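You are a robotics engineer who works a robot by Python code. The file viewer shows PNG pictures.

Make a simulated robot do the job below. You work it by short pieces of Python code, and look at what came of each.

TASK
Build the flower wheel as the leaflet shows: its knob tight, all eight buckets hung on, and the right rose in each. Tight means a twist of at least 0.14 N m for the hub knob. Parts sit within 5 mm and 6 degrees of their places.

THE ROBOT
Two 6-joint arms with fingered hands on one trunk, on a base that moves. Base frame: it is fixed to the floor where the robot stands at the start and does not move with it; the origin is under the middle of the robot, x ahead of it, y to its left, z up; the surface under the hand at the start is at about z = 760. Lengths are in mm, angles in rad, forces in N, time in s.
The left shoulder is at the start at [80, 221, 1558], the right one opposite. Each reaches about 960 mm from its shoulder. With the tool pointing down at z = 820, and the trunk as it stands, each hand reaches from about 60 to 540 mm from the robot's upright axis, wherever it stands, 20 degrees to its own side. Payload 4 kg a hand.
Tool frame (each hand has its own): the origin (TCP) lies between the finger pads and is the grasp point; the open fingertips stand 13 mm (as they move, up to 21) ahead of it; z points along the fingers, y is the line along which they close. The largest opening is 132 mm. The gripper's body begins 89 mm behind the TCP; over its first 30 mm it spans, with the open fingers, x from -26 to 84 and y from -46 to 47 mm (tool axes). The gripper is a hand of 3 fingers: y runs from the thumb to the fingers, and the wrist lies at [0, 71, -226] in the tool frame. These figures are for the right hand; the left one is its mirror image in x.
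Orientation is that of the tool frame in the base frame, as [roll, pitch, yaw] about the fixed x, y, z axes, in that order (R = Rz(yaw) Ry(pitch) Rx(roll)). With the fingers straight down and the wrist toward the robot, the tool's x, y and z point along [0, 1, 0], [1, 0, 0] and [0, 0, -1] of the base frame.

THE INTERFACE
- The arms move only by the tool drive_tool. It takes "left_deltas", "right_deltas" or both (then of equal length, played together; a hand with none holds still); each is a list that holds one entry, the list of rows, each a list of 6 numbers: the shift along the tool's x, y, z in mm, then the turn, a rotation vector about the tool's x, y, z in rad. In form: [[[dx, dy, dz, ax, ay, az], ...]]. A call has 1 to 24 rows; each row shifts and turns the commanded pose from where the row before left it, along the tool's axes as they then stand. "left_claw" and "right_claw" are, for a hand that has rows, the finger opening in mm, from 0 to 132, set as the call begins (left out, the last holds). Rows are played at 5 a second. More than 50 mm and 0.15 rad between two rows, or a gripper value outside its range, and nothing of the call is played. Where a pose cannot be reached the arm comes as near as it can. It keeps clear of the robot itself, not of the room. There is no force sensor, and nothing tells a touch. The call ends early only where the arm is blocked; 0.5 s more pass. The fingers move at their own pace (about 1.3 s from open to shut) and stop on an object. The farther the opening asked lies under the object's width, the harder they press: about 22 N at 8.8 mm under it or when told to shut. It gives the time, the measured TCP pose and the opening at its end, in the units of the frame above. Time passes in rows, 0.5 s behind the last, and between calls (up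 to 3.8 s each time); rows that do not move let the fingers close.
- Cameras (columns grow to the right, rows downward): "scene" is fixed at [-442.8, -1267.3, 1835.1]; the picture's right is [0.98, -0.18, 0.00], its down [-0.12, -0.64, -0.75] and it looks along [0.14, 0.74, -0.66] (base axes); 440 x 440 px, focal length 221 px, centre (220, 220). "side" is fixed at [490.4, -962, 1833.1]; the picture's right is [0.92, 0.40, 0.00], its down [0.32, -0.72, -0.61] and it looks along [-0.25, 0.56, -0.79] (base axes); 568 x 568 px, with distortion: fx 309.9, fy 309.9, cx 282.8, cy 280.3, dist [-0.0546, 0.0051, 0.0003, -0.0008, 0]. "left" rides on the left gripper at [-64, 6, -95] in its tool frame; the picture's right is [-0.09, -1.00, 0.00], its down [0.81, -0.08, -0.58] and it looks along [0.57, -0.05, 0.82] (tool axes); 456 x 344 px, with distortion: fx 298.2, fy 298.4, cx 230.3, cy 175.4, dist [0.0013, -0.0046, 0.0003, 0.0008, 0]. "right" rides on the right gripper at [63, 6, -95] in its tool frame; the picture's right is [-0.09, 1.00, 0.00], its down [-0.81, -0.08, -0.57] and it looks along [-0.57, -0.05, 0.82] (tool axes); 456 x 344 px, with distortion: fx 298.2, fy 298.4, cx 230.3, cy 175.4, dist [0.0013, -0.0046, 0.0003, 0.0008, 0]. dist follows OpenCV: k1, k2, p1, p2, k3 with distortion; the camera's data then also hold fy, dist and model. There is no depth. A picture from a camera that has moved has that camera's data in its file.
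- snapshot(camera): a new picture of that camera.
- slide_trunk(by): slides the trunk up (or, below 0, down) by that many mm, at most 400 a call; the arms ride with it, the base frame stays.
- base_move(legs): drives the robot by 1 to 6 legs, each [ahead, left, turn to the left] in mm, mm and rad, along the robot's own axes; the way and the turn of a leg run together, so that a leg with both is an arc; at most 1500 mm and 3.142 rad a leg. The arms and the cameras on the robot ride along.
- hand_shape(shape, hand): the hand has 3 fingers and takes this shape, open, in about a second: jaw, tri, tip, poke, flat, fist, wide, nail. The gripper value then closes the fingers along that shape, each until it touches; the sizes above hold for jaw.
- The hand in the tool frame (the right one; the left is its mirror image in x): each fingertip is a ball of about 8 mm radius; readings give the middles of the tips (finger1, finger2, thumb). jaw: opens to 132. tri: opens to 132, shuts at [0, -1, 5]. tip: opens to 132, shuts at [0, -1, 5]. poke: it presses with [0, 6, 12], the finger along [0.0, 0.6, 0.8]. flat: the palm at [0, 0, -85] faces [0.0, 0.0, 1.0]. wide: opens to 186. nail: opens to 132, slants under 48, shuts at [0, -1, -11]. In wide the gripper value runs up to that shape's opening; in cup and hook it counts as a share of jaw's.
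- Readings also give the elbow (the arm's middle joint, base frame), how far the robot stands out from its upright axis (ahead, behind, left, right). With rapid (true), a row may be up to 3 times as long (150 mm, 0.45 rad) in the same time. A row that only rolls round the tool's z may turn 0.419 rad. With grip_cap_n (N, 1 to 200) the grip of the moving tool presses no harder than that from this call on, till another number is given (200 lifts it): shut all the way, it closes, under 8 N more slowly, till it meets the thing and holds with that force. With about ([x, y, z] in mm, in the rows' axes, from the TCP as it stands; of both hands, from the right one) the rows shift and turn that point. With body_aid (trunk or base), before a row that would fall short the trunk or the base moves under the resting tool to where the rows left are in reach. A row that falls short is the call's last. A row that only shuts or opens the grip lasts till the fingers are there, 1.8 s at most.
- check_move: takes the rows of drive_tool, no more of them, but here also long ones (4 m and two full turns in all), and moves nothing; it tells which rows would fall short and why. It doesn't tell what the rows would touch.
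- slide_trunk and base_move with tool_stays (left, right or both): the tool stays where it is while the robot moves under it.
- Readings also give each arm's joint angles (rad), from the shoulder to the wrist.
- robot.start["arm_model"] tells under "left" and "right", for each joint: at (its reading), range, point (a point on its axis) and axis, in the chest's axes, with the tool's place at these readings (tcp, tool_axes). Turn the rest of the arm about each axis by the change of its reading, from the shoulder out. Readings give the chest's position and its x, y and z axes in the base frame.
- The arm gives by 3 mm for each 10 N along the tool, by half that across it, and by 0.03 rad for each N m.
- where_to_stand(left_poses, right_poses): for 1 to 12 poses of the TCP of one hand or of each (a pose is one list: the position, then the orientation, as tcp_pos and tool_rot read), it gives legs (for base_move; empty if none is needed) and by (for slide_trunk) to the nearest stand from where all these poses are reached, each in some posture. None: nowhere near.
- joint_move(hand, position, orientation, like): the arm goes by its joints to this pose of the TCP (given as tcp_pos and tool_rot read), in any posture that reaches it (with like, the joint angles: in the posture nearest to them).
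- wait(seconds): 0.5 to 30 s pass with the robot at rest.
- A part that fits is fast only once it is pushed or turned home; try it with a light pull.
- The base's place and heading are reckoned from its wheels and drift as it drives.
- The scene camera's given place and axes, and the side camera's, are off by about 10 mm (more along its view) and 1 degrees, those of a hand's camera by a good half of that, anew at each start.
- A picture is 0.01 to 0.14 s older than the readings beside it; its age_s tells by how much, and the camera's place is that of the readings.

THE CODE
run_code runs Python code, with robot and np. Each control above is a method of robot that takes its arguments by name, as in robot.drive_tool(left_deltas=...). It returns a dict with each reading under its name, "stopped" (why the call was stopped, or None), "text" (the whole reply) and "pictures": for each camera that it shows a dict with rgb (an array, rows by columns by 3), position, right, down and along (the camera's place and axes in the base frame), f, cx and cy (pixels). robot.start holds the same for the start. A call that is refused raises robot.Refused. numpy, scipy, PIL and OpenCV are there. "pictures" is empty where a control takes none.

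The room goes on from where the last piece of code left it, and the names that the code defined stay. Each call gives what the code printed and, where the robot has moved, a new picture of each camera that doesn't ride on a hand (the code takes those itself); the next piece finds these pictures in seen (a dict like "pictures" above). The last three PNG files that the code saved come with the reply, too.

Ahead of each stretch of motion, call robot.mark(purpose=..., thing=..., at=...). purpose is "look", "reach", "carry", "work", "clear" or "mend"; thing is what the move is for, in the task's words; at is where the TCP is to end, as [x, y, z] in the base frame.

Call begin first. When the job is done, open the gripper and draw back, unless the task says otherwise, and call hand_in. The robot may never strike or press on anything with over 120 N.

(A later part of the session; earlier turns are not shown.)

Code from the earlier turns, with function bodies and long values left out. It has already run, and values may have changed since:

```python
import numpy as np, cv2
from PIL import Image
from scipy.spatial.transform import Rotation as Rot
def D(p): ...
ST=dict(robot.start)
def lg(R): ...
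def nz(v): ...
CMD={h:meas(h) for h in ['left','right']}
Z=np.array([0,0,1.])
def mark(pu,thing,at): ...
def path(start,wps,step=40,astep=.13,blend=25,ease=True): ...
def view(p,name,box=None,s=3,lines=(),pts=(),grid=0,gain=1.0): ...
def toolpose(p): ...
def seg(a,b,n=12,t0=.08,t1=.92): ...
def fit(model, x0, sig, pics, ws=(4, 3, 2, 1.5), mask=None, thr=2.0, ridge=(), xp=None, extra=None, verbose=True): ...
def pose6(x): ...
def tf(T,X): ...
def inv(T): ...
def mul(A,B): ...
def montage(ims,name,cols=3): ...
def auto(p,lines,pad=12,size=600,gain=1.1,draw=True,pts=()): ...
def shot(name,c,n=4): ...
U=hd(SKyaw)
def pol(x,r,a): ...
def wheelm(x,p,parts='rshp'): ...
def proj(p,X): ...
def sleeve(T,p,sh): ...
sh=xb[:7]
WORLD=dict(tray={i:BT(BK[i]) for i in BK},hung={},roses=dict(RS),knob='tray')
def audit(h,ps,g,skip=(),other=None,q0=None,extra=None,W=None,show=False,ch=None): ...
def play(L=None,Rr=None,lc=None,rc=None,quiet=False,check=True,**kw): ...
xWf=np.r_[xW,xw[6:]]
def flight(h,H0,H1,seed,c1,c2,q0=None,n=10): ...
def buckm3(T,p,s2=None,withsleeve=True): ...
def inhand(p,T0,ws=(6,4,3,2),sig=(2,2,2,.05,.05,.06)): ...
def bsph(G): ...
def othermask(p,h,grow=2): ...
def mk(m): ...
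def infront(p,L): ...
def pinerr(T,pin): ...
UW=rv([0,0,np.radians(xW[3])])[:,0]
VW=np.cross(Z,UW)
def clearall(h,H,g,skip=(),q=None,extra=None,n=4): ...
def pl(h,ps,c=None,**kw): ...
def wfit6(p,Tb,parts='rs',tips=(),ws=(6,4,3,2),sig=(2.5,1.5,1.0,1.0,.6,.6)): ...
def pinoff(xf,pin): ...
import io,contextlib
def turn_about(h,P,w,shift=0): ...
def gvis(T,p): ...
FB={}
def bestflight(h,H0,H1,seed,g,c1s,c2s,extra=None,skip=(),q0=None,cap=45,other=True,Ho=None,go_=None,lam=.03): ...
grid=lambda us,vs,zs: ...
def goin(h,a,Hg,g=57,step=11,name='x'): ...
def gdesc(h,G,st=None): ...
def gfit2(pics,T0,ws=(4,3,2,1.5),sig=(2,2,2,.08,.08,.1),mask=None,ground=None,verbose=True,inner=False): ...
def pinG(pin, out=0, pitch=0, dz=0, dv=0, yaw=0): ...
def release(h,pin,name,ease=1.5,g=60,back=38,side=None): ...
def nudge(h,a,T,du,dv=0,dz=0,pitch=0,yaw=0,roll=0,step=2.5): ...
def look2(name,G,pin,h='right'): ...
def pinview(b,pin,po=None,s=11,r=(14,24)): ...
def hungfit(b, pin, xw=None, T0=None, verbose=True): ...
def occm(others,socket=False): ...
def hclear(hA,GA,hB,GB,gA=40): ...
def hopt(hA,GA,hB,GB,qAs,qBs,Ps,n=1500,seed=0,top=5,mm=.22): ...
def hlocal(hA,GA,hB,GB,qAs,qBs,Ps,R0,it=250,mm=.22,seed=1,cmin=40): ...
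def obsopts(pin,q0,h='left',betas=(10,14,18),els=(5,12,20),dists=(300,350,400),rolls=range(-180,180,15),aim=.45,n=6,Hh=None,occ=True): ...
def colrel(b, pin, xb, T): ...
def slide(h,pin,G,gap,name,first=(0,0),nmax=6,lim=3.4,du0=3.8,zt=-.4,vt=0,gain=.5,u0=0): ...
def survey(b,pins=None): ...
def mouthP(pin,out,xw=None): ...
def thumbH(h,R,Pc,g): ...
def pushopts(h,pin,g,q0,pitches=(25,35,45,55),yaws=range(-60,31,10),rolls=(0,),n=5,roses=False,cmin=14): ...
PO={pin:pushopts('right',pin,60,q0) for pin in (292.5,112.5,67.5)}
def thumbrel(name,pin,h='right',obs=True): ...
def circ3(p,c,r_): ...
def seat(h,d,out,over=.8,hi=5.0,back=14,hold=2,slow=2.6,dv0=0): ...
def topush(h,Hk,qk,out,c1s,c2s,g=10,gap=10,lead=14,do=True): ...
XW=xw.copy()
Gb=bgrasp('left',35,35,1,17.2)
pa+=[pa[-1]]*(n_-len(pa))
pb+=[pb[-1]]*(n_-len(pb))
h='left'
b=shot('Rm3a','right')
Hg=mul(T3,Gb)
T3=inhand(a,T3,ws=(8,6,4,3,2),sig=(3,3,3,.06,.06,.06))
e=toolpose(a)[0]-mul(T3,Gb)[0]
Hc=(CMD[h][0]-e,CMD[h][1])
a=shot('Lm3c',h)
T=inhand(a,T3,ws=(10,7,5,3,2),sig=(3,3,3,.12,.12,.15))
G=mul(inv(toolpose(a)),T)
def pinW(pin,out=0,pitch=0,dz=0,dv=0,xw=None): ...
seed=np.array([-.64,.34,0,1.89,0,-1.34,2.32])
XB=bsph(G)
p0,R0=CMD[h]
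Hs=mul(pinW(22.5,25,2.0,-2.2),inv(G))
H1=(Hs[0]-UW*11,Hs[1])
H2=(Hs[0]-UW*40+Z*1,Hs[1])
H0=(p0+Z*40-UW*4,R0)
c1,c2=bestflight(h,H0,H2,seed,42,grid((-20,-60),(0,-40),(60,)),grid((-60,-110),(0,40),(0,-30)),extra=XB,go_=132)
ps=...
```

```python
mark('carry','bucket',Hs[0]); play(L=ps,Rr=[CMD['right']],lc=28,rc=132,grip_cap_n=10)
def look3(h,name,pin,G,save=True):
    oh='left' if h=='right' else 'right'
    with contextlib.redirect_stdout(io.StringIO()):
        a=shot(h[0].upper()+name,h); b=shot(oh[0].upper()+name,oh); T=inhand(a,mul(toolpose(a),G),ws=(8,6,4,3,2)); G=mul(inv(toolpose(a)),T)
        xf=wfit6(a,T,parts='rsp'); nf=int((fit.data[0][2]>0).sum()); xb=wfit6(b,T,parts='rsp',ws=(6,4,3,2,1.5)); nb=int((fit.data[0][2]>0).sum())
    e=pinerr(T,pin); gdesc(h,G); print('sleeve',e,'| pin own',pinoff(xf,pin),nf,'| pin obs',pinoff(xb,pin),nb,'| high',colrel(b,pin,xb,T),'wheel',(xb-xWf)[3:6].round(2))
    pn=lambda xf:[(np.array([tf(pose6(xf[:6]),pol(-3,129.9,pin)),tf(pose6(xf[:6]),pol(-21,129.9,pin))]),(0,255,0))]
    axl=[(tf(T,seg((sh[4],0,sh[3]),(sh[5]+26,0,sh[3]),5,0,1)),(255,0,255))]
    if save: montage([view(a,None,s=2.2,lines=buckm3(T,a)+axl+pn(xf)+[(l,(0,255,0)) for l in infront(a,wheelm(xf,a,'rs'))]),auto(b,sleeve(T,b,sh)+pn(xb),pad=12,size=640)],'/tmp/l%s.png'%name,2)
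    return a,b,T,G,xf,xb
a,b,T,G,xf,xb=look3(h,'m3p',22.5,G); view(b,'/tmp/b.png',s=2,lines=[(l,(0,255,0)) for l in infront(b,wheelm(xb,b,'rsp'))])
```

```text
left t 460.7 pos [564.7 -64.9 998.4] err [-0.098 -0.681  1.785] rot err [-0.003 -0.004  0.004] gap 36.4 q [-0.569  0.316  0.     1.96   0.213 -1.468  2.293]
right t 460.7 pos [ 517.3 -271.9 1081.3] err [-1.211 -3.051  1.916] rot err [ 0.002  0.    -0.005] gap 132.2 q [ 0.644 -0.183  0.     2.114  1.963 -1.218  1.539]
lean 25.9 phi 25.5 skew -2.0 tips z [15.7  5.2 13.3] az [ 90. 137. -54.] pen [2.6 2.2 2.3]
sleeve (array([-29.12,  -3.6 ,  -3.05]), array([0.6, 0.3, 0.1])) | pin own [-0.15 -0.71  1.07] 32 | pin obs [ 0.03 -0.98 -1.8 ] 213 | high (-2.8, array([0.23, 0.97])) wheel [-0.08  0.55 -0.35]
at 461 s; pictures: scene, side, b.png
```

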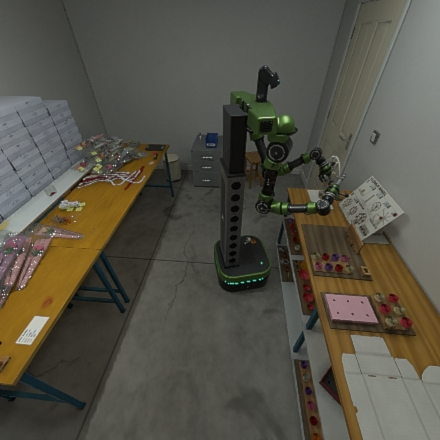

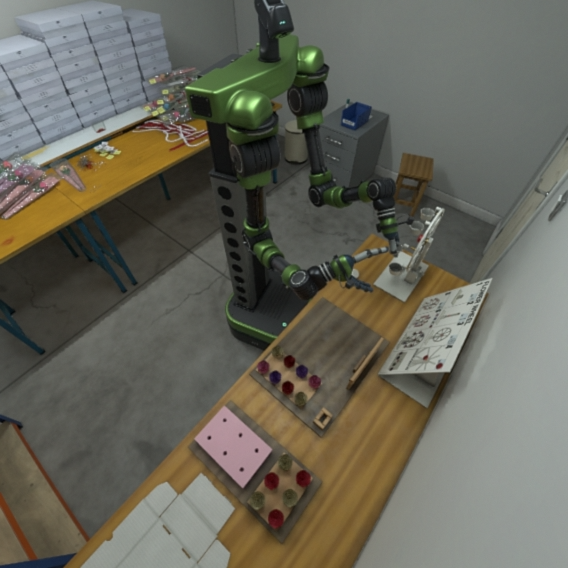

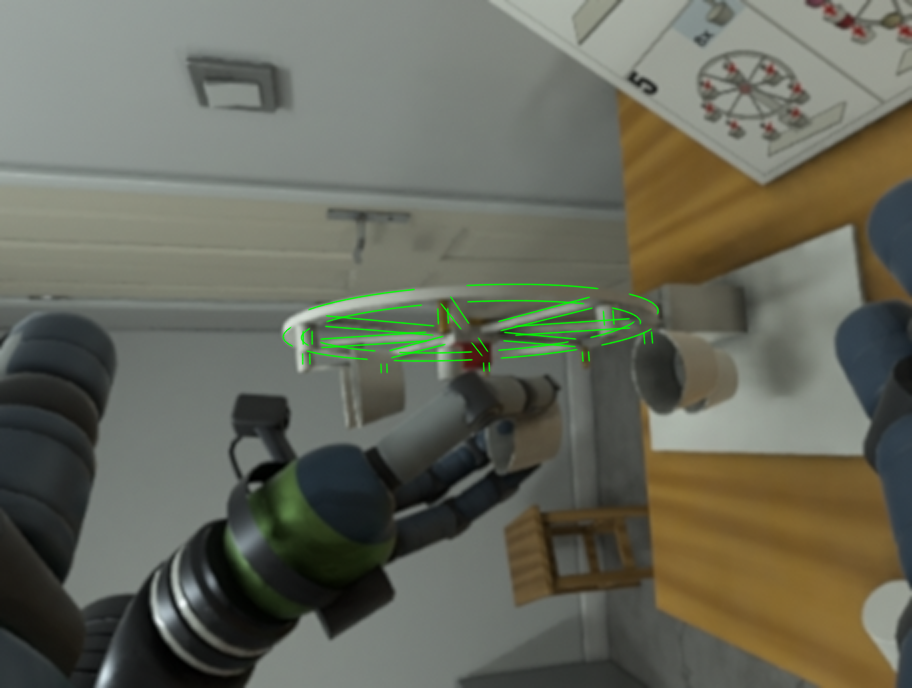

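View /tmp/lm3p.png

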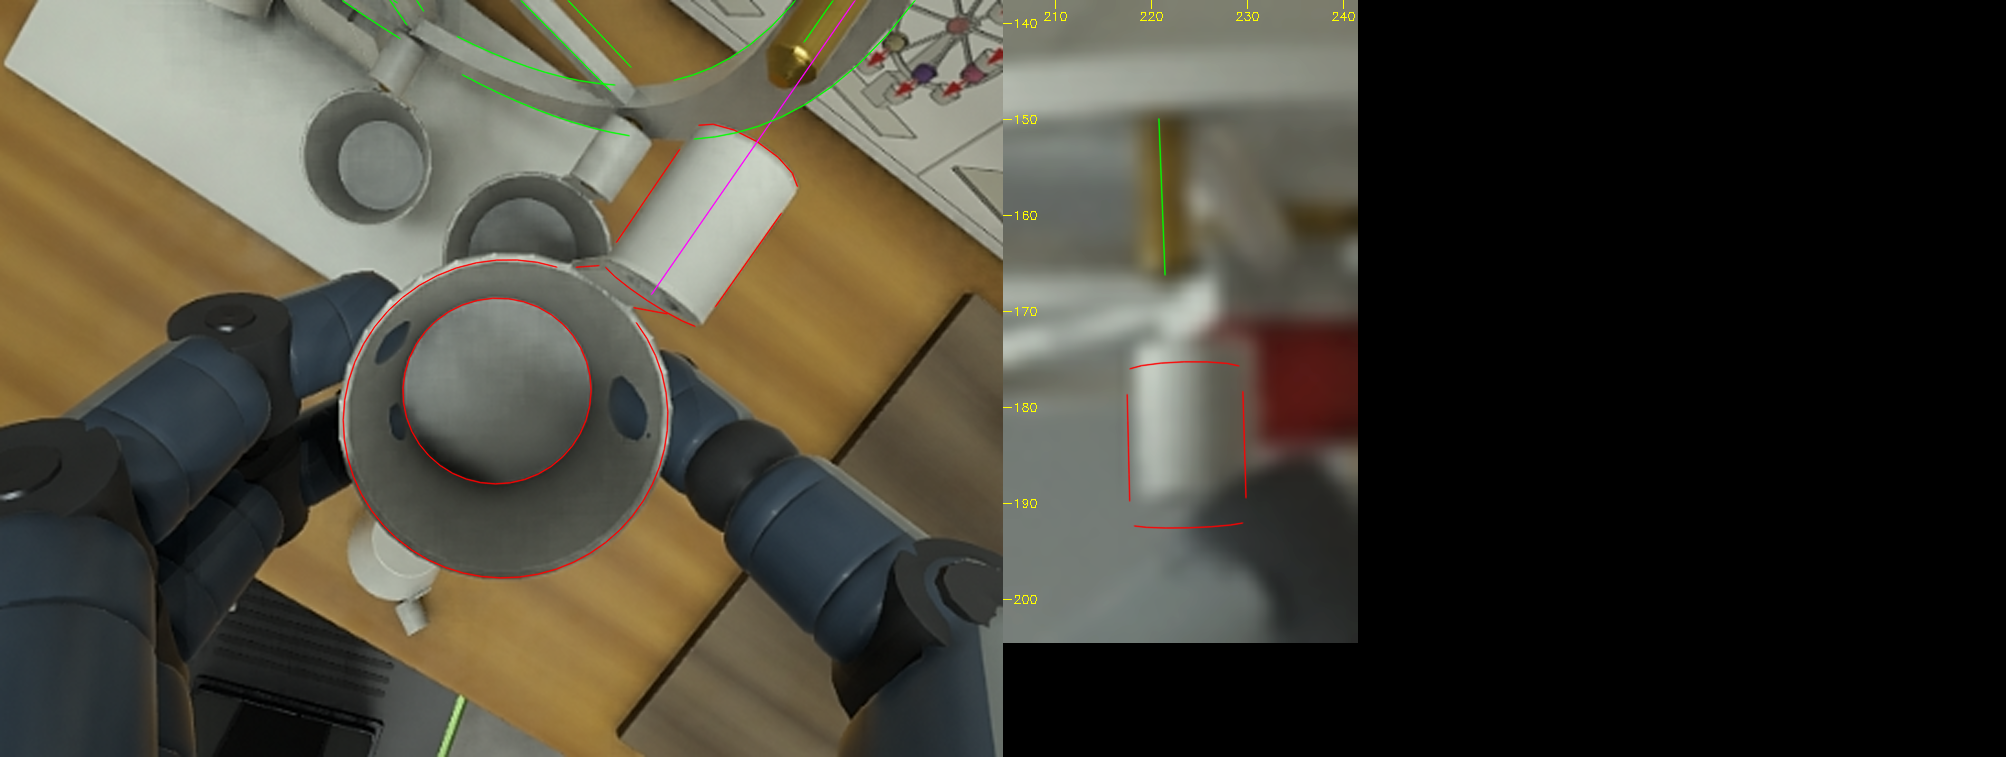

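```python
def pinsil(p,c,ax,r_=2.7,s0=2.6,s1=13):
    n=nz(np.cross(c-p['position'],ax)); return [seg(c+ax*s0+n*k*r_,c+ax*s1+n*k*r_,10,0,1) for k in (1,-1)]
def ownrel(a,T,pin,xf,u=None):
    # offset of the sleeve's far end from the pin's axis across the hand camera's line of sight
    ax=T[1][:,0]*0+pose6(xf[:6])[1][:,0]; c=tf(pose6(xf[:6]),pol(-21.2,129.9,pin)); n=nz(np.cross(c-a['position'],ax)); n*=np.sign(n@VW)
    x=fit(lambda x,p:pinsil(p,c+n*x[0],ax,x[1]),[0,2.7],[2,.15],[a],ws=(7,5,3,2),verbose=False); k=int((fit.data[0][2]>0).sum()); c=c+n*x[0]
    n=nz(np.cross(c-a['position'],ax)); n*=np.sign(n@VW)
    return round(float((tf(T,(39,0,sh[3]))-c)@n),2),(n@np.c_[VW,Z]).round(2),k,pinsil(a,c,ax,x[1])
def offs(a,b,T,pin,xf,xb):
    d1,n1,k,Lp=ownrel(a,T,pin,xf); d2,n2=colrel(b,pin,xb,T); o=np.linalg.solve(np.array([n1,n2]),[d1,d2]); print('own',d1,n1,k,'obs',d2,n2,'-> sleeve left %.1f high %.1f'%tuple(o)); return o,Lp
o,Lp=offs(a,b,T,22.5,xf,xb); view(a,'/tmp/a.png',(300,0,420,90),s=6,lines=Lp+buckm3(T,a))
```

```text
own -1.96 [ 0.98 -0.21] 3 obs -2.8 [0.23 0.97] -> sleeve left -2.5 high -2.3
at 461 s; pictures: a.png
```

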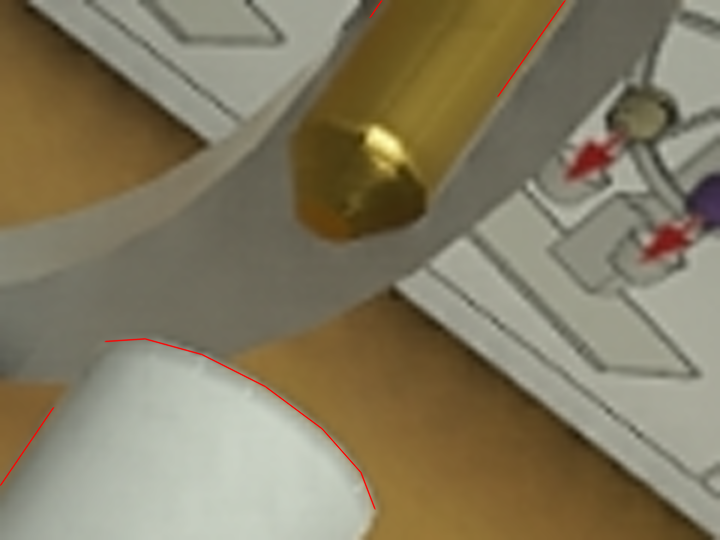

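```python
def colrel(b,pin,xb,T):
    Tw=pose6(xb[:6]); f=lambda x:(T[0]+Z*x[0]+UW*x[1],T[1]); oh='left' if b['cam']=='right' else 'right'; m=mk(othermask(b,oh,0))
    x=fit(lambda x,p:sleeve(f(x),p,sh),[0,colrel.du],[3,3],[b],ws=(4,3,2,1.5),verbose=False,mask=m); c=tf(f(x),(36,0,sh[3])); c0=tf(Tw,pol(0,129.9,pin)); ax=Tw[1][:,0]
    colrel.gap=float((c0-c)@ax-3-(sh[5]-36)); colrel.T=f(x); colrel.x=x
    n=nz(np.cross(c-b['position'],ax)); n*=np.sign(n[2]); return round(float((c-c0)@n),2),(n@np.c_[VW,Z]).round(2)
colrel.du=2.5
print(colrel(b,22.5,xb,T),colrel.gap,colrel.x)
nudge(h,a,T,6.0,2.3,1.6,.3)
a,b,T,G,xf,xb=look3(h,'m3q',22.5,G); o,Lp=offs(a,b,T,22.5,xf,xb); print('gap',colrel.gap)
montage([view(a,None,(280,0,420,110),s=5,lines=Lp+buckm3(T,a)),auto(b,sleeve(colrel.T,b,sh),pad=16,size=550)],'/tmp/a.png',2)
```

```text
(-2.81, array([0.23, 0.97])) 25.57634271207666 [-1.131  3.593]
lean 25.2 phi 22.2 skew -2.7 tips z [14.7  4.5 13. ] az [ 88. 135. -56.] pen [2.2 2.  2.3]
sleeve (array([-23.01,   0.05,  -0.67]), array([1.5, 0.6, 2. ])) | pin own [-3.05  0.05  0.76] 51 | pin obs [-0.1  -1.25 -1.64] 193 | high (-0.03, array([0.22, 0.97])) wheel [-0.28  0.49 -0.24]
own 0.76 [ 0.97 -0.25] 19 obs -0.03 [0.22 0.97] -> sleeve left 0.7 high -0.2
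gap 19.72774917785167
at 462 s; pictures: scene, side, a.png
```

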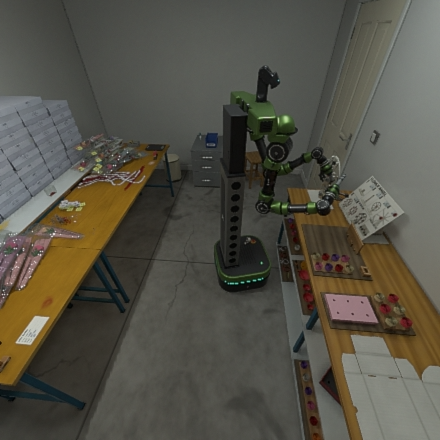

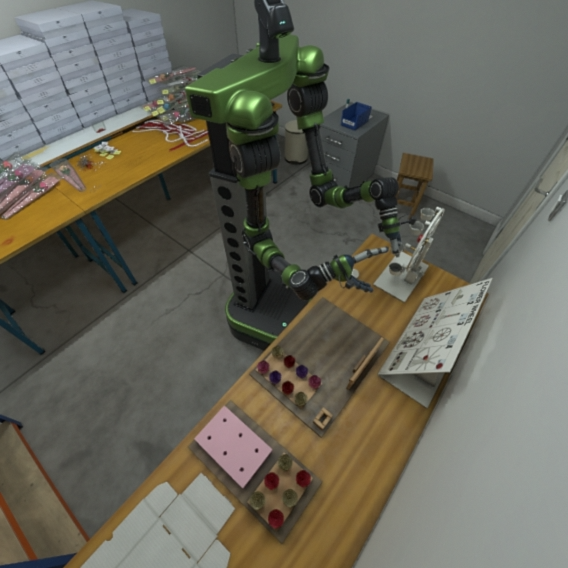

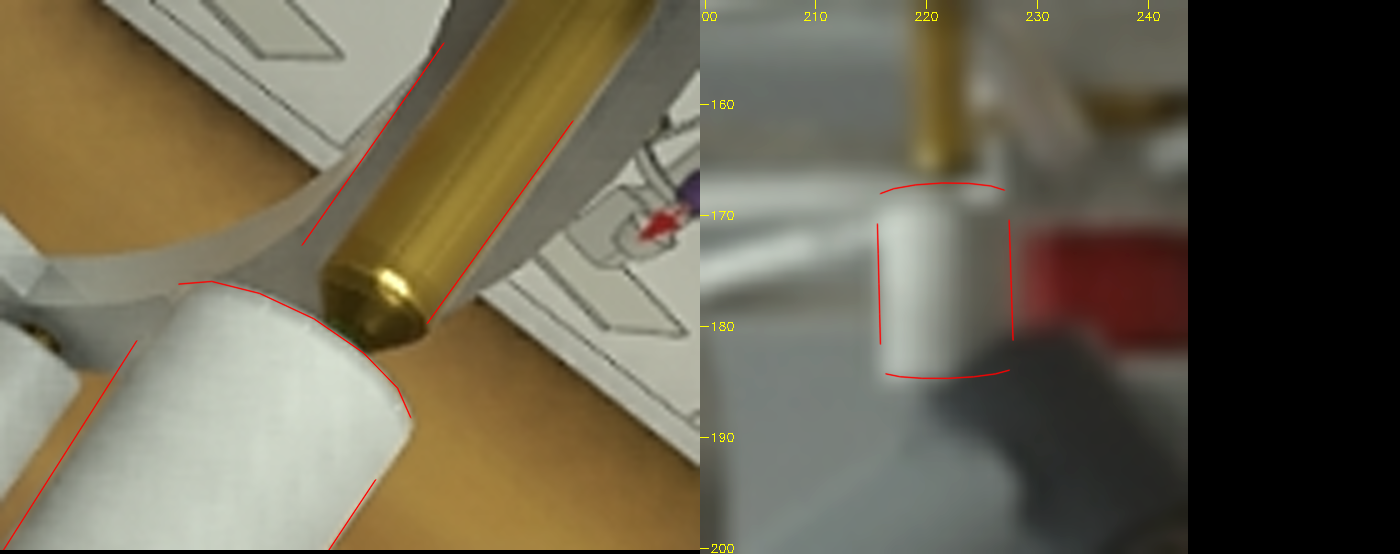

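```python
def chk3(h,name,pin,G):
    oh='left' if h=='right' else 'right'
    with contextlib.redirect_stdout(io.StringIO()):
        a=shot(h[0].upper()+name,h); b=shot(oh[0].upper()+name,oh); T=inhand(a,mul(toolpose(a),G),ws=(8,6,4,3,2)); G=mul(inv(toolpose(a)),T); xb=wfit6(b,T,parts='rsp',ws=(6,4,3,2,1.5))
    cr=colrel(b,pin,xb,T)[0]; e=pinerr(T,pin); po=pinoff(xb,pin); gdesc(h,G); print('   sleeve',e[0],e[1],'pin',po,'gap %.1f'%colrel.gap,'high',cr,'wheel',(xb-xWf)[3:6].round(2))
    m=proj(a,tf(T,(38,0,sh[3]))[None])[0]
    return a,b,T,G,po,colrel.gap,cr,[view(a,None,(m[0]-70,m[1]-60,m[0]+70,m[1]+70),s=3),pinview(b,pin,s=8)]
def strip(ims,name):
    H_=max(i.shape[0] for i in ims); Image.fromarray(np.hstack([np.pad(i,((0,H_-i.shape[0]),(0,4),(0,0))) for i in ims])).save(name)
Pp=tf(T,(40,0,sh[3]))+(CMD[h][0]-toolpose(a)[0]); H1=turn_about(h,Pp,Z*np.radians(-2.0)-UW*np.radians(1.0),UW*1.0-VW*1.0-Z*.6); H2=(H1[0]+UW*5.6,H1[1])
mark('work','bucket',H2[0]); pl(h,[H1]+path(H1,[H2],step=2.9,ease=False),quiet=True)
a,b,T,G,po,gap,cr,ims=chk3(h,'m3r',22.5,G); strip(ims,'/tmp/s1.png')
```

```text
lean 26.5 phi 19.3 skew -4.1 tips z [13.5  2.9 12.9] az [ 89. 136. -57.] pen [2.  1.7 2.5]
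   sleeve [-14.65  -1.94  -1.95] [1.3 2.2 0.1] pin [ 1.01 -1.16 -1.88] gap 16.1 high -1.81 wheel [ 0.23  0.56 -0.3 ]
at 463 s; pictures: scene, side, s1.png
```

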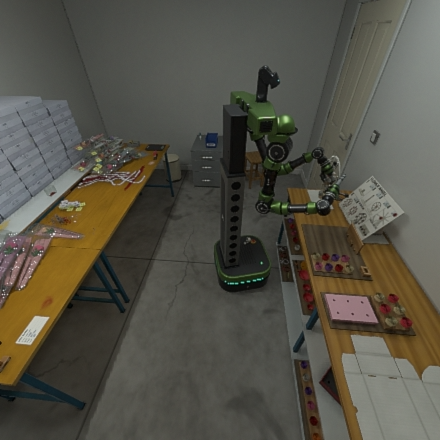

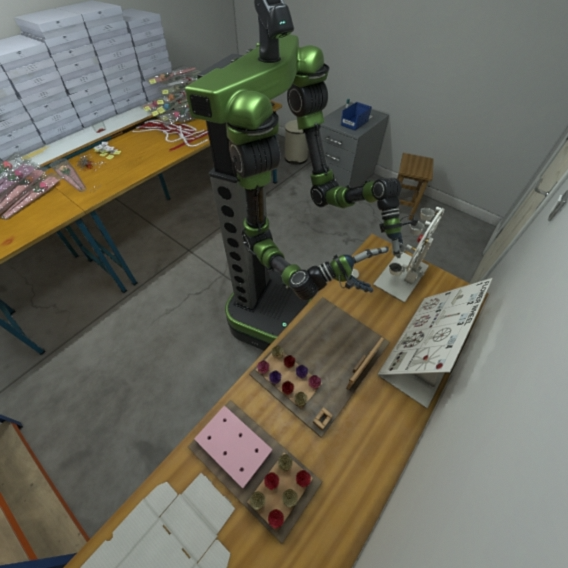

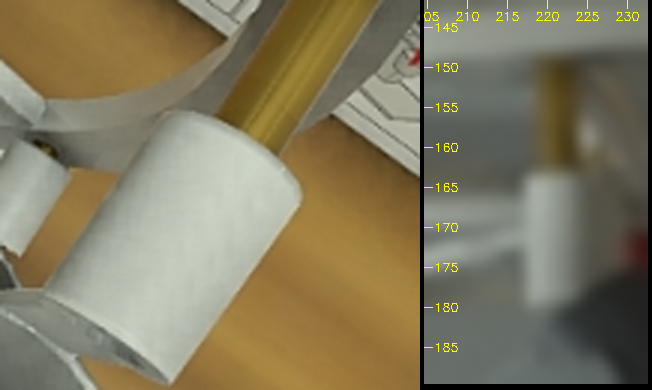

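```python
H1=(CMD[h][0]+UW*1.5+Z*1.1,CMD[h][1]); H2=(H1[0]+UW*5.0,H1[1]); mark('work','bucket',H2[0])
pl(h,[H1]+path(H1,[H2],step=2.6,ease=False),quiet=True,grip_cap_n=6)
a,b,T,G,po,gap,cr,ims=chk3(h,'m3s',22.5,G)
if po[0]<3.0 and gap<12:
    H2=(CMD[h][0]+UW*min(6,gap)+Z*np.clip(-.4-cr,-.8,.5),CMD[h][1]); pl(h,path(CMD[h],[H2],step=3,ease=False),quiet=True)
    a,b,T,G,po,gap,cr,i2=chk3(h,'m3t',22.5,G); ims+=i2
strip(ims,'/tmp/s2.png')
```

```text
lean 26.2 phi 20.9 skew -3.7 tips z [13.2  2.6 12.6] az [ 90. 137. -57.] pen [1.8 1.4 1.6]
   sleeve [-8.16 -2.31  0.51] [ 1.   1.9 -0.7] pin [-0.21 -0.89 -1.49] gap 3.0 high -0.77 wheel [ 0.05  0.47 -0.49]
lean 26.3 phi 21.4 skew -3.6 tips z [13.2  2.6 12.6] az [ 90. 137. -56.] pen [1.8 1.3 1.7]
   sleeve [-4.86 -2.02 -0.78] [ 0.9  2.  -1. ] pin [ 0.08 -1.12 -1.33] gap 0.2 high -1.09 wheel [ 0.1   0.33 -0.48]
at 464 s; pictures: scene, side, s2.png
```

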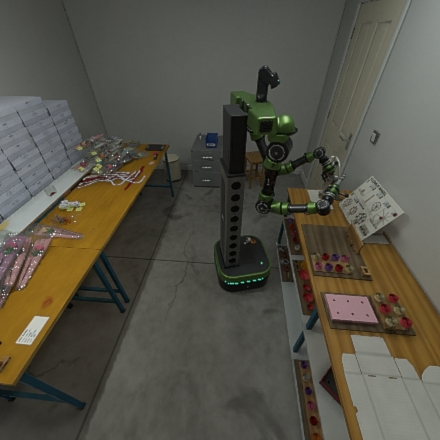

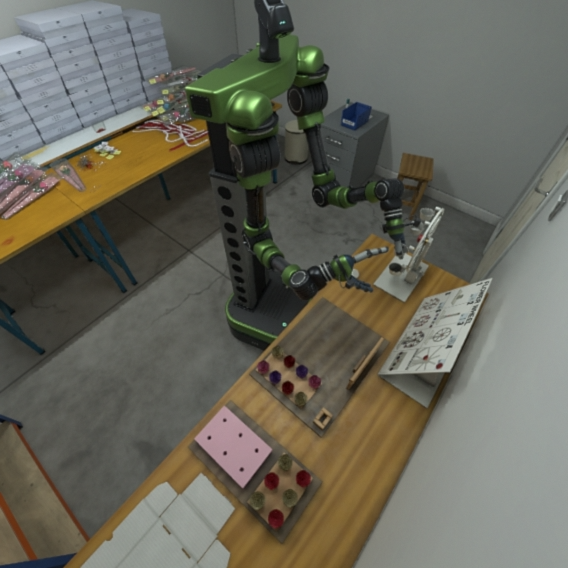

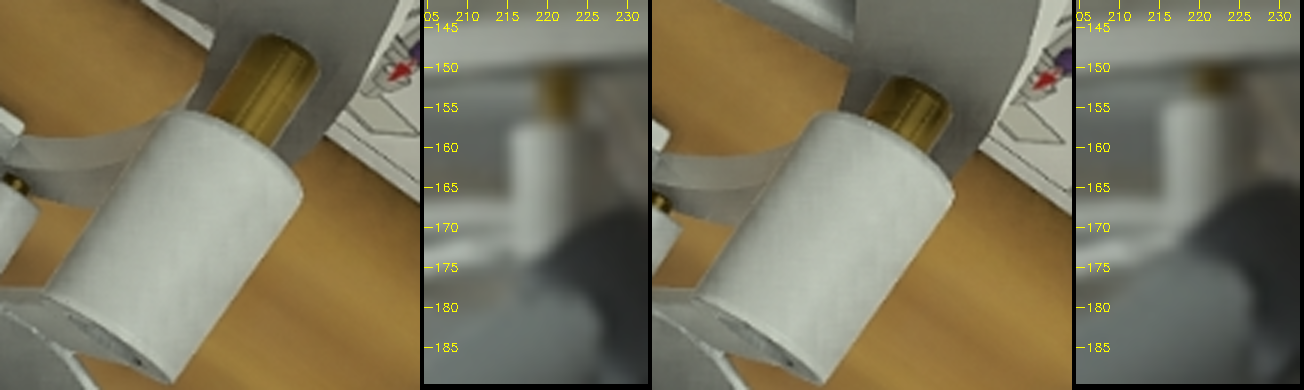

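```python
H2=(CMD[h][0]+UW*5.6-Z*.5,CMD[h][1]); mark('work','bucket',H2[0]); pl(h,path(CMD[h],[H2],step=2.9,ease=False),quiet=True)
a,b,T,G,po,gap,cr,ims=chk3(h,'m3u',22.5,G); strip(ims+[view(a,None,s=1.3)],'/tmp/s3.png')
H0=CMD[h]; z=H0[1][:,2]
audit(h,path(H0,[(H0[0]-z*16-U*1,H0[1]),(H0[0]-z*32-U*38,H0[1])],step=10,blend=6,ease=False),60,show=True)
```

```text
lean 25.1 phi 22.2 skew -2.9 tips z [14.2  4.  13.1] az [ 89. 136. -56.] pen [1.8 1.5 1.8]
   sleeve [-0.78 -2.95  0.73] [ 0.9  0.6 -0.6] pin [ 0.33 -1.11 -0.78] gap -0.9 high -1.0 wheel [ 0.3   0.32 -0.6 ]
0 [ 588.  -70. 1007.] [-0.53  0.39  1.87  0.28 -1.47  2.25] 16 h67.5 119 156
1 [ 582.  -70. 1013.] [-0.54  0.39  1.9   0.28 -1.49  2.26] 18 h67.5 117 155
2 [ 575.  -68. 1017.] [-0.54  0.38  1.93  0.27 -1.51  2.27] 23 h67.5 117 152
3 [ 566.  -67. 1019.] [-0.55  0.37  1.96  0.27 -1.53  2.27] 28 h67.5 119 149
4 [ 558.  -65. 1022.] [-0.55  0.35  1.99  0.26 -1.54  2.28] 35 h67.5 120 146
5 [ 550.  -63. 1025.] [-0.56  0.34  2.02  0.26 -1.56  2.29] 41 h67.5 122 142
6 [ 542.  -61. 1028.] [-0.57  0.33  2.05  0.25 -1.58  2.3 ] 47 h67.5 125 139
left n 7 ikerr 0.000 margin 0.43 step 0.03 clear 16 h67.5 @0 hands 117 elbow 139 q [-0.57  0.33  2.05  0.25 -1.58  2.3 ]
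at 465 s; pictures: scene, side, s3.png
```

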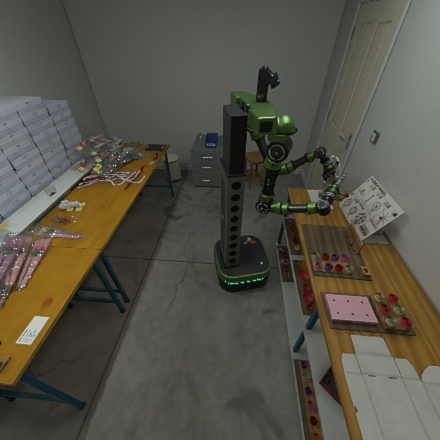

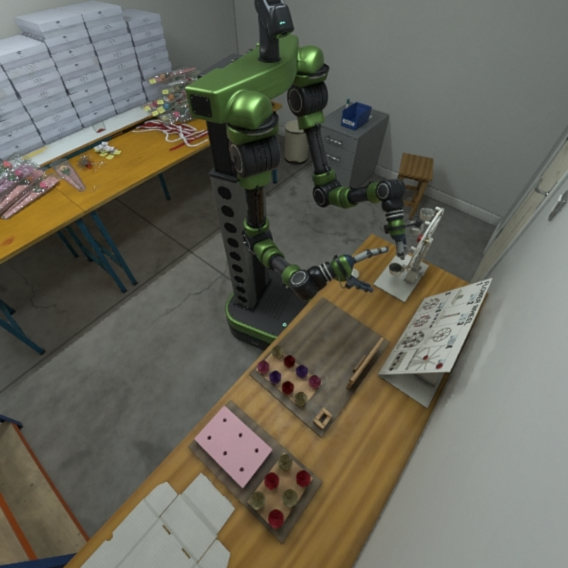

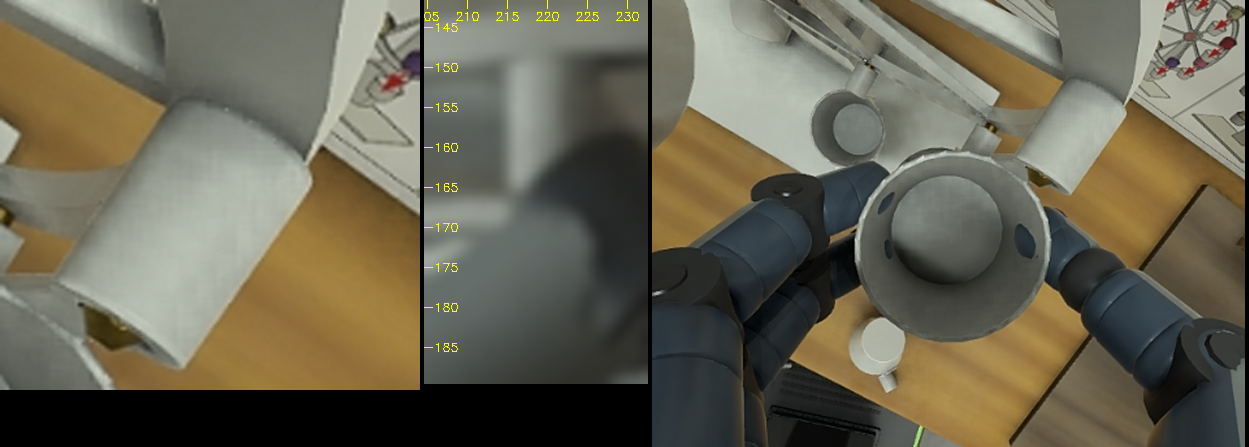

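```python
a,T=release(h,22.5,'Lm3v',ease=0)
b=shot('Rm3v','right',8); xw,L_=survey(b)
print('own:'); xw2,L2=survey(a,[22.5,337.5,292.5])
montage([view(a,None,s=2,lines=L2),view(b,None,(130,125,390,255),s=4,lines=L_)],'/tmp/m4.png',2)
```

```text
left t 467.6 pos [ 540.5  -60.8 1027.7] err [-1.304  0.574 -0.106] rot err [-0.001 -0.001  0.002] gap 59.4 q [-0.569  0.318  0.     2.07   0.25  -1.581  2.306]
Lm3v cam-tool minus cmd [-2.1 -0.1  0.2] [-0.9 -1.9  4.1]
hung (array([ 6.85,  0.92, -8.19]), array([-4.5,  5.6, -0.4]))
Rm3v cam-tool minus cmd [-0.4 -1.9  1.9] [-1.1 -1.6 -4.5]
wheel [ 0.24 -0.69 -0.52 -0.19  0.7  -0.55]
112.5 out 3.2 sag -7.2 swing -3.4 yaw -0.5 dz 0.5 sd [0.46 0.46 0.52 1.46 0.32] 84
67.5 out -0.3 sag -4.2 swing 1.1 yaw 1.0 dz 0.6 sd [0.25 0.34 0.79 1.28 0.25] 98
337.5 out 1.5 sag -6.3 swing -1.1 yaw -1.5 dz 0.6 sd [0.35 0.58 0.55 1.03 0.37] 89
292.5 out -0.5 sag -4.7 swing -0.9 yaw 0.3 dz 0.3 sd [0.38 0.6  1.04 1.12 0.53] 49
22.5 out 4.3 sag -7.2 swing -0.9 yaw -1.0 dz 1.0 sd [0.3  0.43 0.51 1.08 0.25] 96
own:
wheel [ 0.8  -0.13  0.05  0.18 -0.   -0.08]
22.5 out 4.1 sag -4.7 swing -2.7 yaw -0.3 dz 0.3 sd [0.53 0.63 0.45 0.55 0.46] 43
337.5 out 2.2 sag -2.7 swing 0.5 yaw -0.2 dz 0.5 sd [0.5  0.82 0.8  0.71 0.6 ] 31
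292.5 out 1.2 sag -5.0 swing -1.4 yaw 0.0 dz 0.2 sd [0.25 0.34 0.45 0.6  0.53] 82
at 468 s; pictures: scene, side
```

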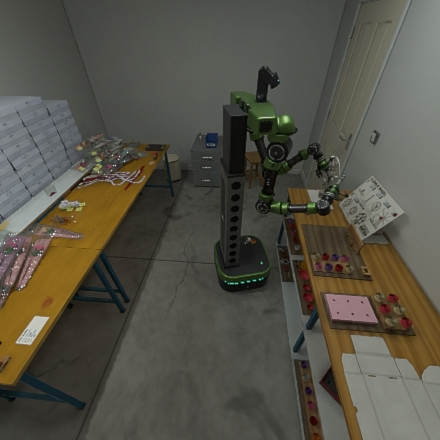

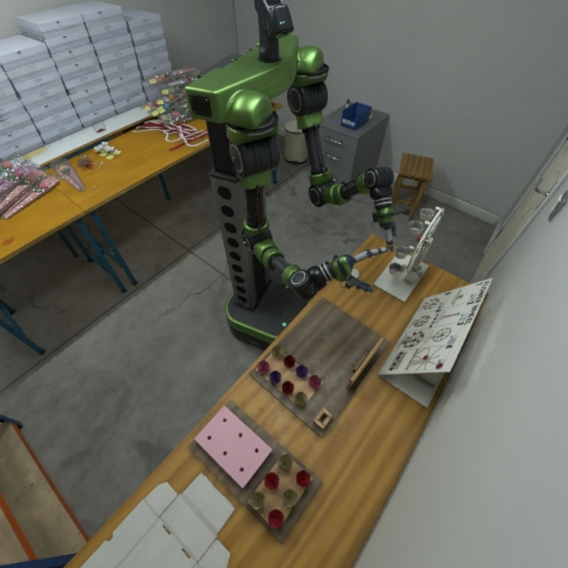

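View /tmp/m4.png

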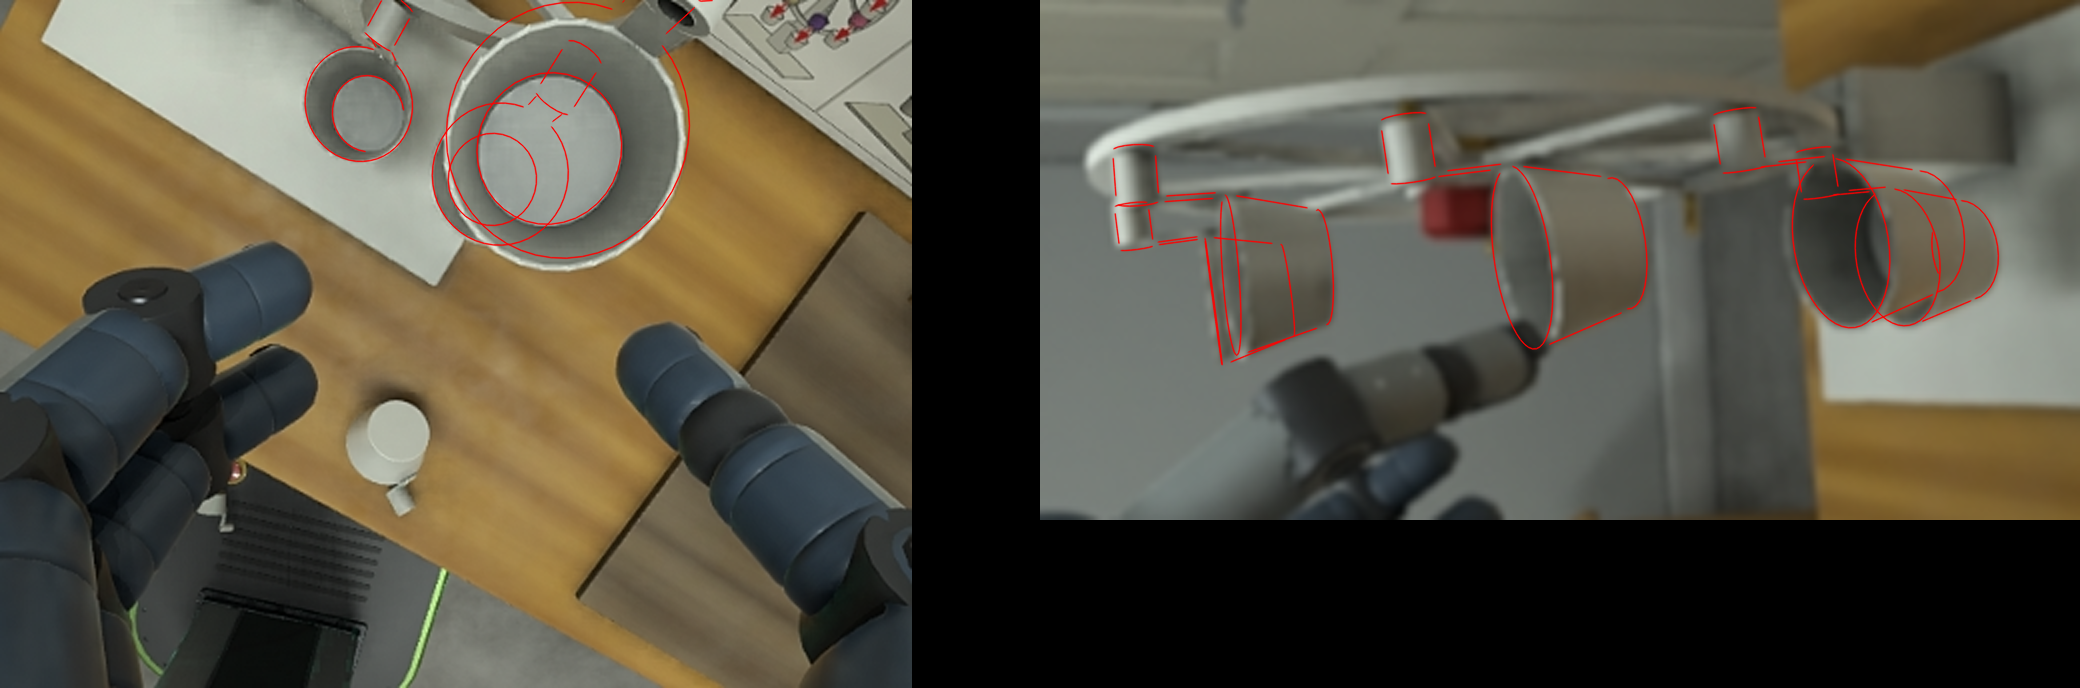

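```python
XW=xWf.copy(); XW[:6]+=np.array([-.5,-.3,-.5,0,.85,-.45])
q0=np.array(ST['left_joint angles'])
for pin in (22.5,337.5,112.5): PO[pin,'L']=pushopts('left',pin,10,q0,rolls=(0,30),yaws=range(-10,41,10),n=3,cmin=12)
```

```text
22.5 0.05 (55, 30, 0, 14, 'h67.5') [ 598.  -65. 1045.] [-0.66  0.44  1.87 -0.17 -1.43  2.47]
22.5 0.15 (45, 30, 0, 15, 'h22.5') [ 598.  -65. 1045.] [-0.72  0.38  1.88 -0.32 -1.3   2.44]
22.5 0.17 (35, 40, 30, 18, 'h22.5') [ 600.  -66. 1050.] [-0.77  0.46  1.75 -0.39 -1.51  2.1 ]
337.5 0.87 (25, 20, 0, 12, 'h337.5') [601. -62. 944.] [-0.75  0.11  1.73 -0.54 -0.7   2.41]
112.5 -0.19 (45, 30, 0, 17, 'h112.5') [ 642.   98. 1118.] [-0.35  0.41  2.1  -0.   -1.51  2.14]
112.5 -0.16 (55, 30, 0, 17, 'wheel') [ 643.   98. 1119.] [-0.3   0.5   2.04  0.12 -1.66  2.23]
112.5 -0.1 (45, 20, 0, 16, 'h112.5') [ 644.   99. 1118.] [-0.27  0.39  2.13  0.21 -1.54  2.  ]
at 468 s; pictures: none, as the robot has not moved
```

```python
h='left'; Hk,qk=PO[22.5,'L'][2][6:8]
ps=topush(h,Hk,qk,4.3,grid((0,),(0,),(10,)),grid((-10,),(0,),(4,)),lead=10)
ps=path(CMD[h],[(CMD[h][0]*.5+ps[-1][0]*.5+Z*10-UW*8,Rot.from_rotvec(lg(Hk[1]@CMD[h][1].T)*.7).as_matrix()@CMD[h][1]),(ps[-1][0]-UW*10+Z*3,Hk[1]),ps[-1]],step=14,astep=.11,blend=8)+[ps[-1]]
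Q=audit(h,ps,40); Q=audit(h,ps,10)
mark('mend','bucket',Hk[0]); pl(h,ps,10); a,b,d=thumbrel('k7',22.5,h='left')
xw2,L2=survey(a,[22.5,337.5,67.5])
```

```text
[(array([ 0.,  0., 10.]), array([-10.,   0.,   4.]), np.float64(48.7), 45, np.float64(0.43))]
left n 8 ikerr 0.000 margin 0.43 step 0.14 clear 12 h22.5 @6 hands 69 elbow 121 q [-0.79  0.43  1.81 -0.4  -1.54  2.1 ]
left n 9 ikerr 0.000 margin 0.39 step 0.11 clear 7 h22.5 @7 hands 69 elbow 120 q [-0.79  0.43  1.81 -0.4  -1.54  2.1 ]
left n 9 ikerr 0.000 margin 0.39 step 0.11 clear 12 h22.5 @7 hands 69 elbow 120 q [-0.79  0.43  1.81 -0.4  -1.54  2.1 ]
left t 469.8 pos [ 583.2  -61.7 1049.4] err [-1.065 -0.252 -0.653] rot err [-0.002 -0.003 -0.001] gap 11.2 q [-0.792  0.419  0.     1.829 -0.408 -1.545  2.101]
Lk7 cam-tool minus cmd [-1.4 -0.3  0.9] [-1.6 -2.   1.9]
thumb - mouth (own cam) [-16.6  -2.2   6.4] edges 61 sleeve (array([-6.83, -0.19, -0.83]), array([-0.2, -8. , -0.4])) | thumb - nominal mouth [-22.4  -1.1   6.3]
Rk7 cam-tool minus cmd [-0.3 -1.9  1.9] [-1.2 -1.6 -4.6]
wheel [-0.85  0.91  0.84 -0.05  1.   -0.37]
22.5 out 1.8 sag -4.6 swing -1.6 yaw 0.9 dz 0.7 sd [0.21 0.35 0.72 0.63 0.36] 53
337.5 out 2.7 sag -5.1 swing -0.1 yaw 0.1 dz 0.5 sd [0.31 1.04 1.49 1.43 0.58] 6
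67.5 out 1.6 sag -6.0 swing 4.2 yaw 2.8 dz 1.6 sd [0.2  0.29 0.2  0.32 0.31] 72
at 470 s; pictures: scene, side, tk7.png
```

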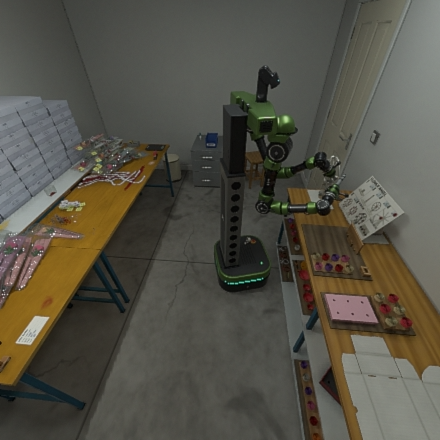

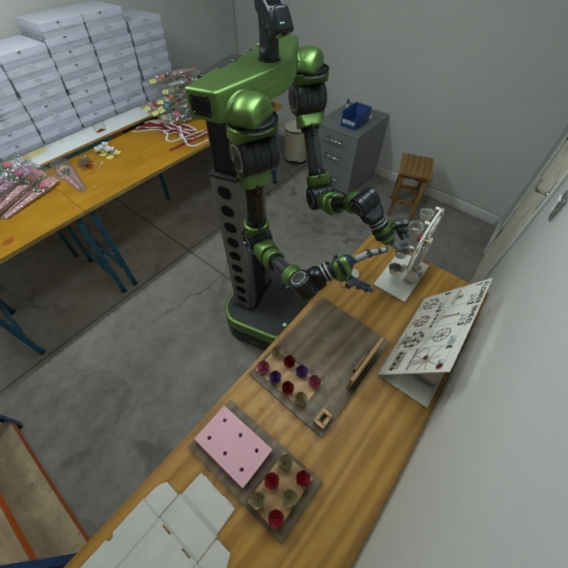

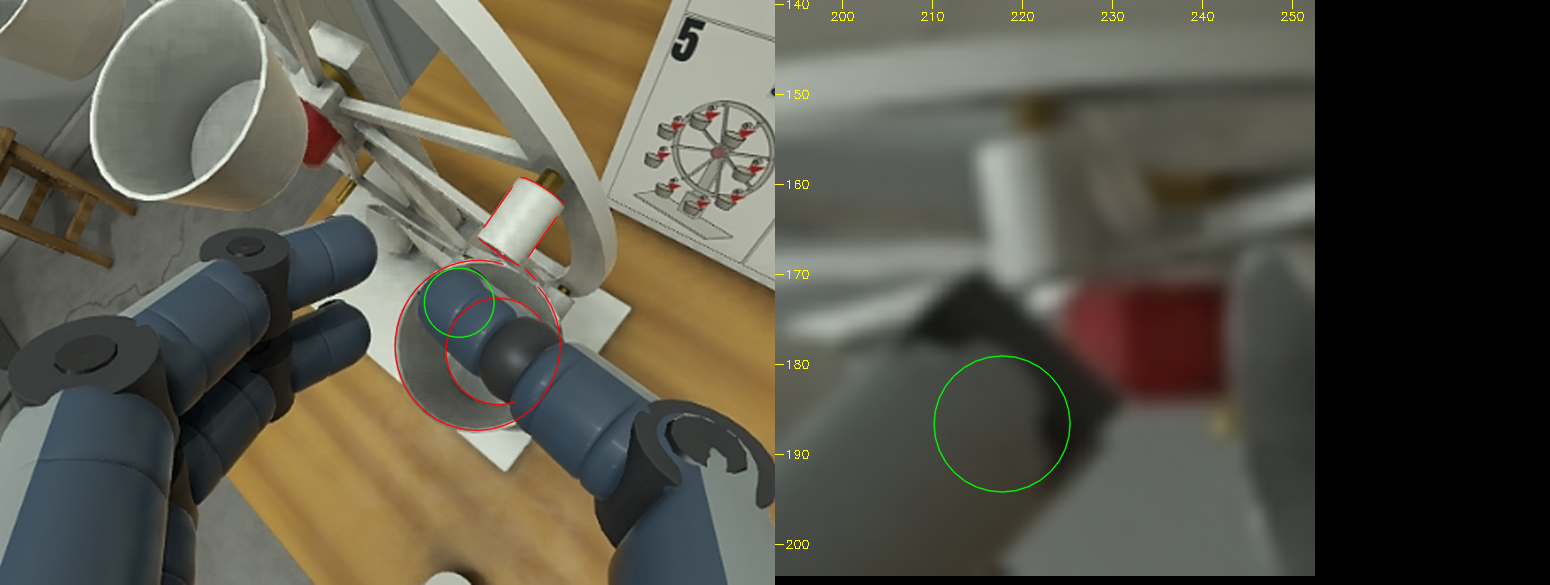

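```python
seat(h,d,5.0,over=1.5,hi=5.0,dv0=-.9)
a,b,d=thumbrel('k8',22.5,h='left'); xw,L_=survey(b)
view(b,'/tmp/b.png',(135,135,375,225),s=6)
```

```text
Lk8 cam-tool minus cmd [ 0.1 -1.5  0.5] [-1.4 -1.5  1.9]
thumb - mouth (own cam) [-19.9   0.    3.6] edges 60 sleeve (array([-0.57, -1.41, -0.84]), array([-2.6, -4.4,  1.1])) | thumb - nominal mouth [-19.6  -0.6   4.5]
Rk8 cam-tool minus cmd [-0.4 -2.   1.8] [-1.  -1.6 -4.5]
wheel [-0.17 -0.66 -0.46  0.09  0.31 -0.54]
112.5 out -0.1 sag -7.3 swing -3.0 yaw -0.4 dz 0.9 sd [0.53 0.76 0.64 1.46 0.41] 61
67.5 out -0.8 sag -8.2 swing 2.6 yaw -0.3 dz 1.0 sd [0.23 0.38 0.67 1.25 0.23] 91
337.5 out 3.0 sag -7.2 swing -0.4 yaw -0.9 dz 0.3 sd [0.26 0.42 0.52 0.86 0.38] 94
292.5 out -0.7 sag -4.8 swing -0.4 yaw 0.4 dz 0.3 sd [0.4  0.62 1.04 1.13 0.52] 48
22.5 out -0.2 sag -6.9 swing -3.1 yaw -0.5 dz 0.2 sd [0.21 0.41 0.53 1.08 0.26] 101
at 473 s; pictures: scene, side, tk8.png, b.png
```

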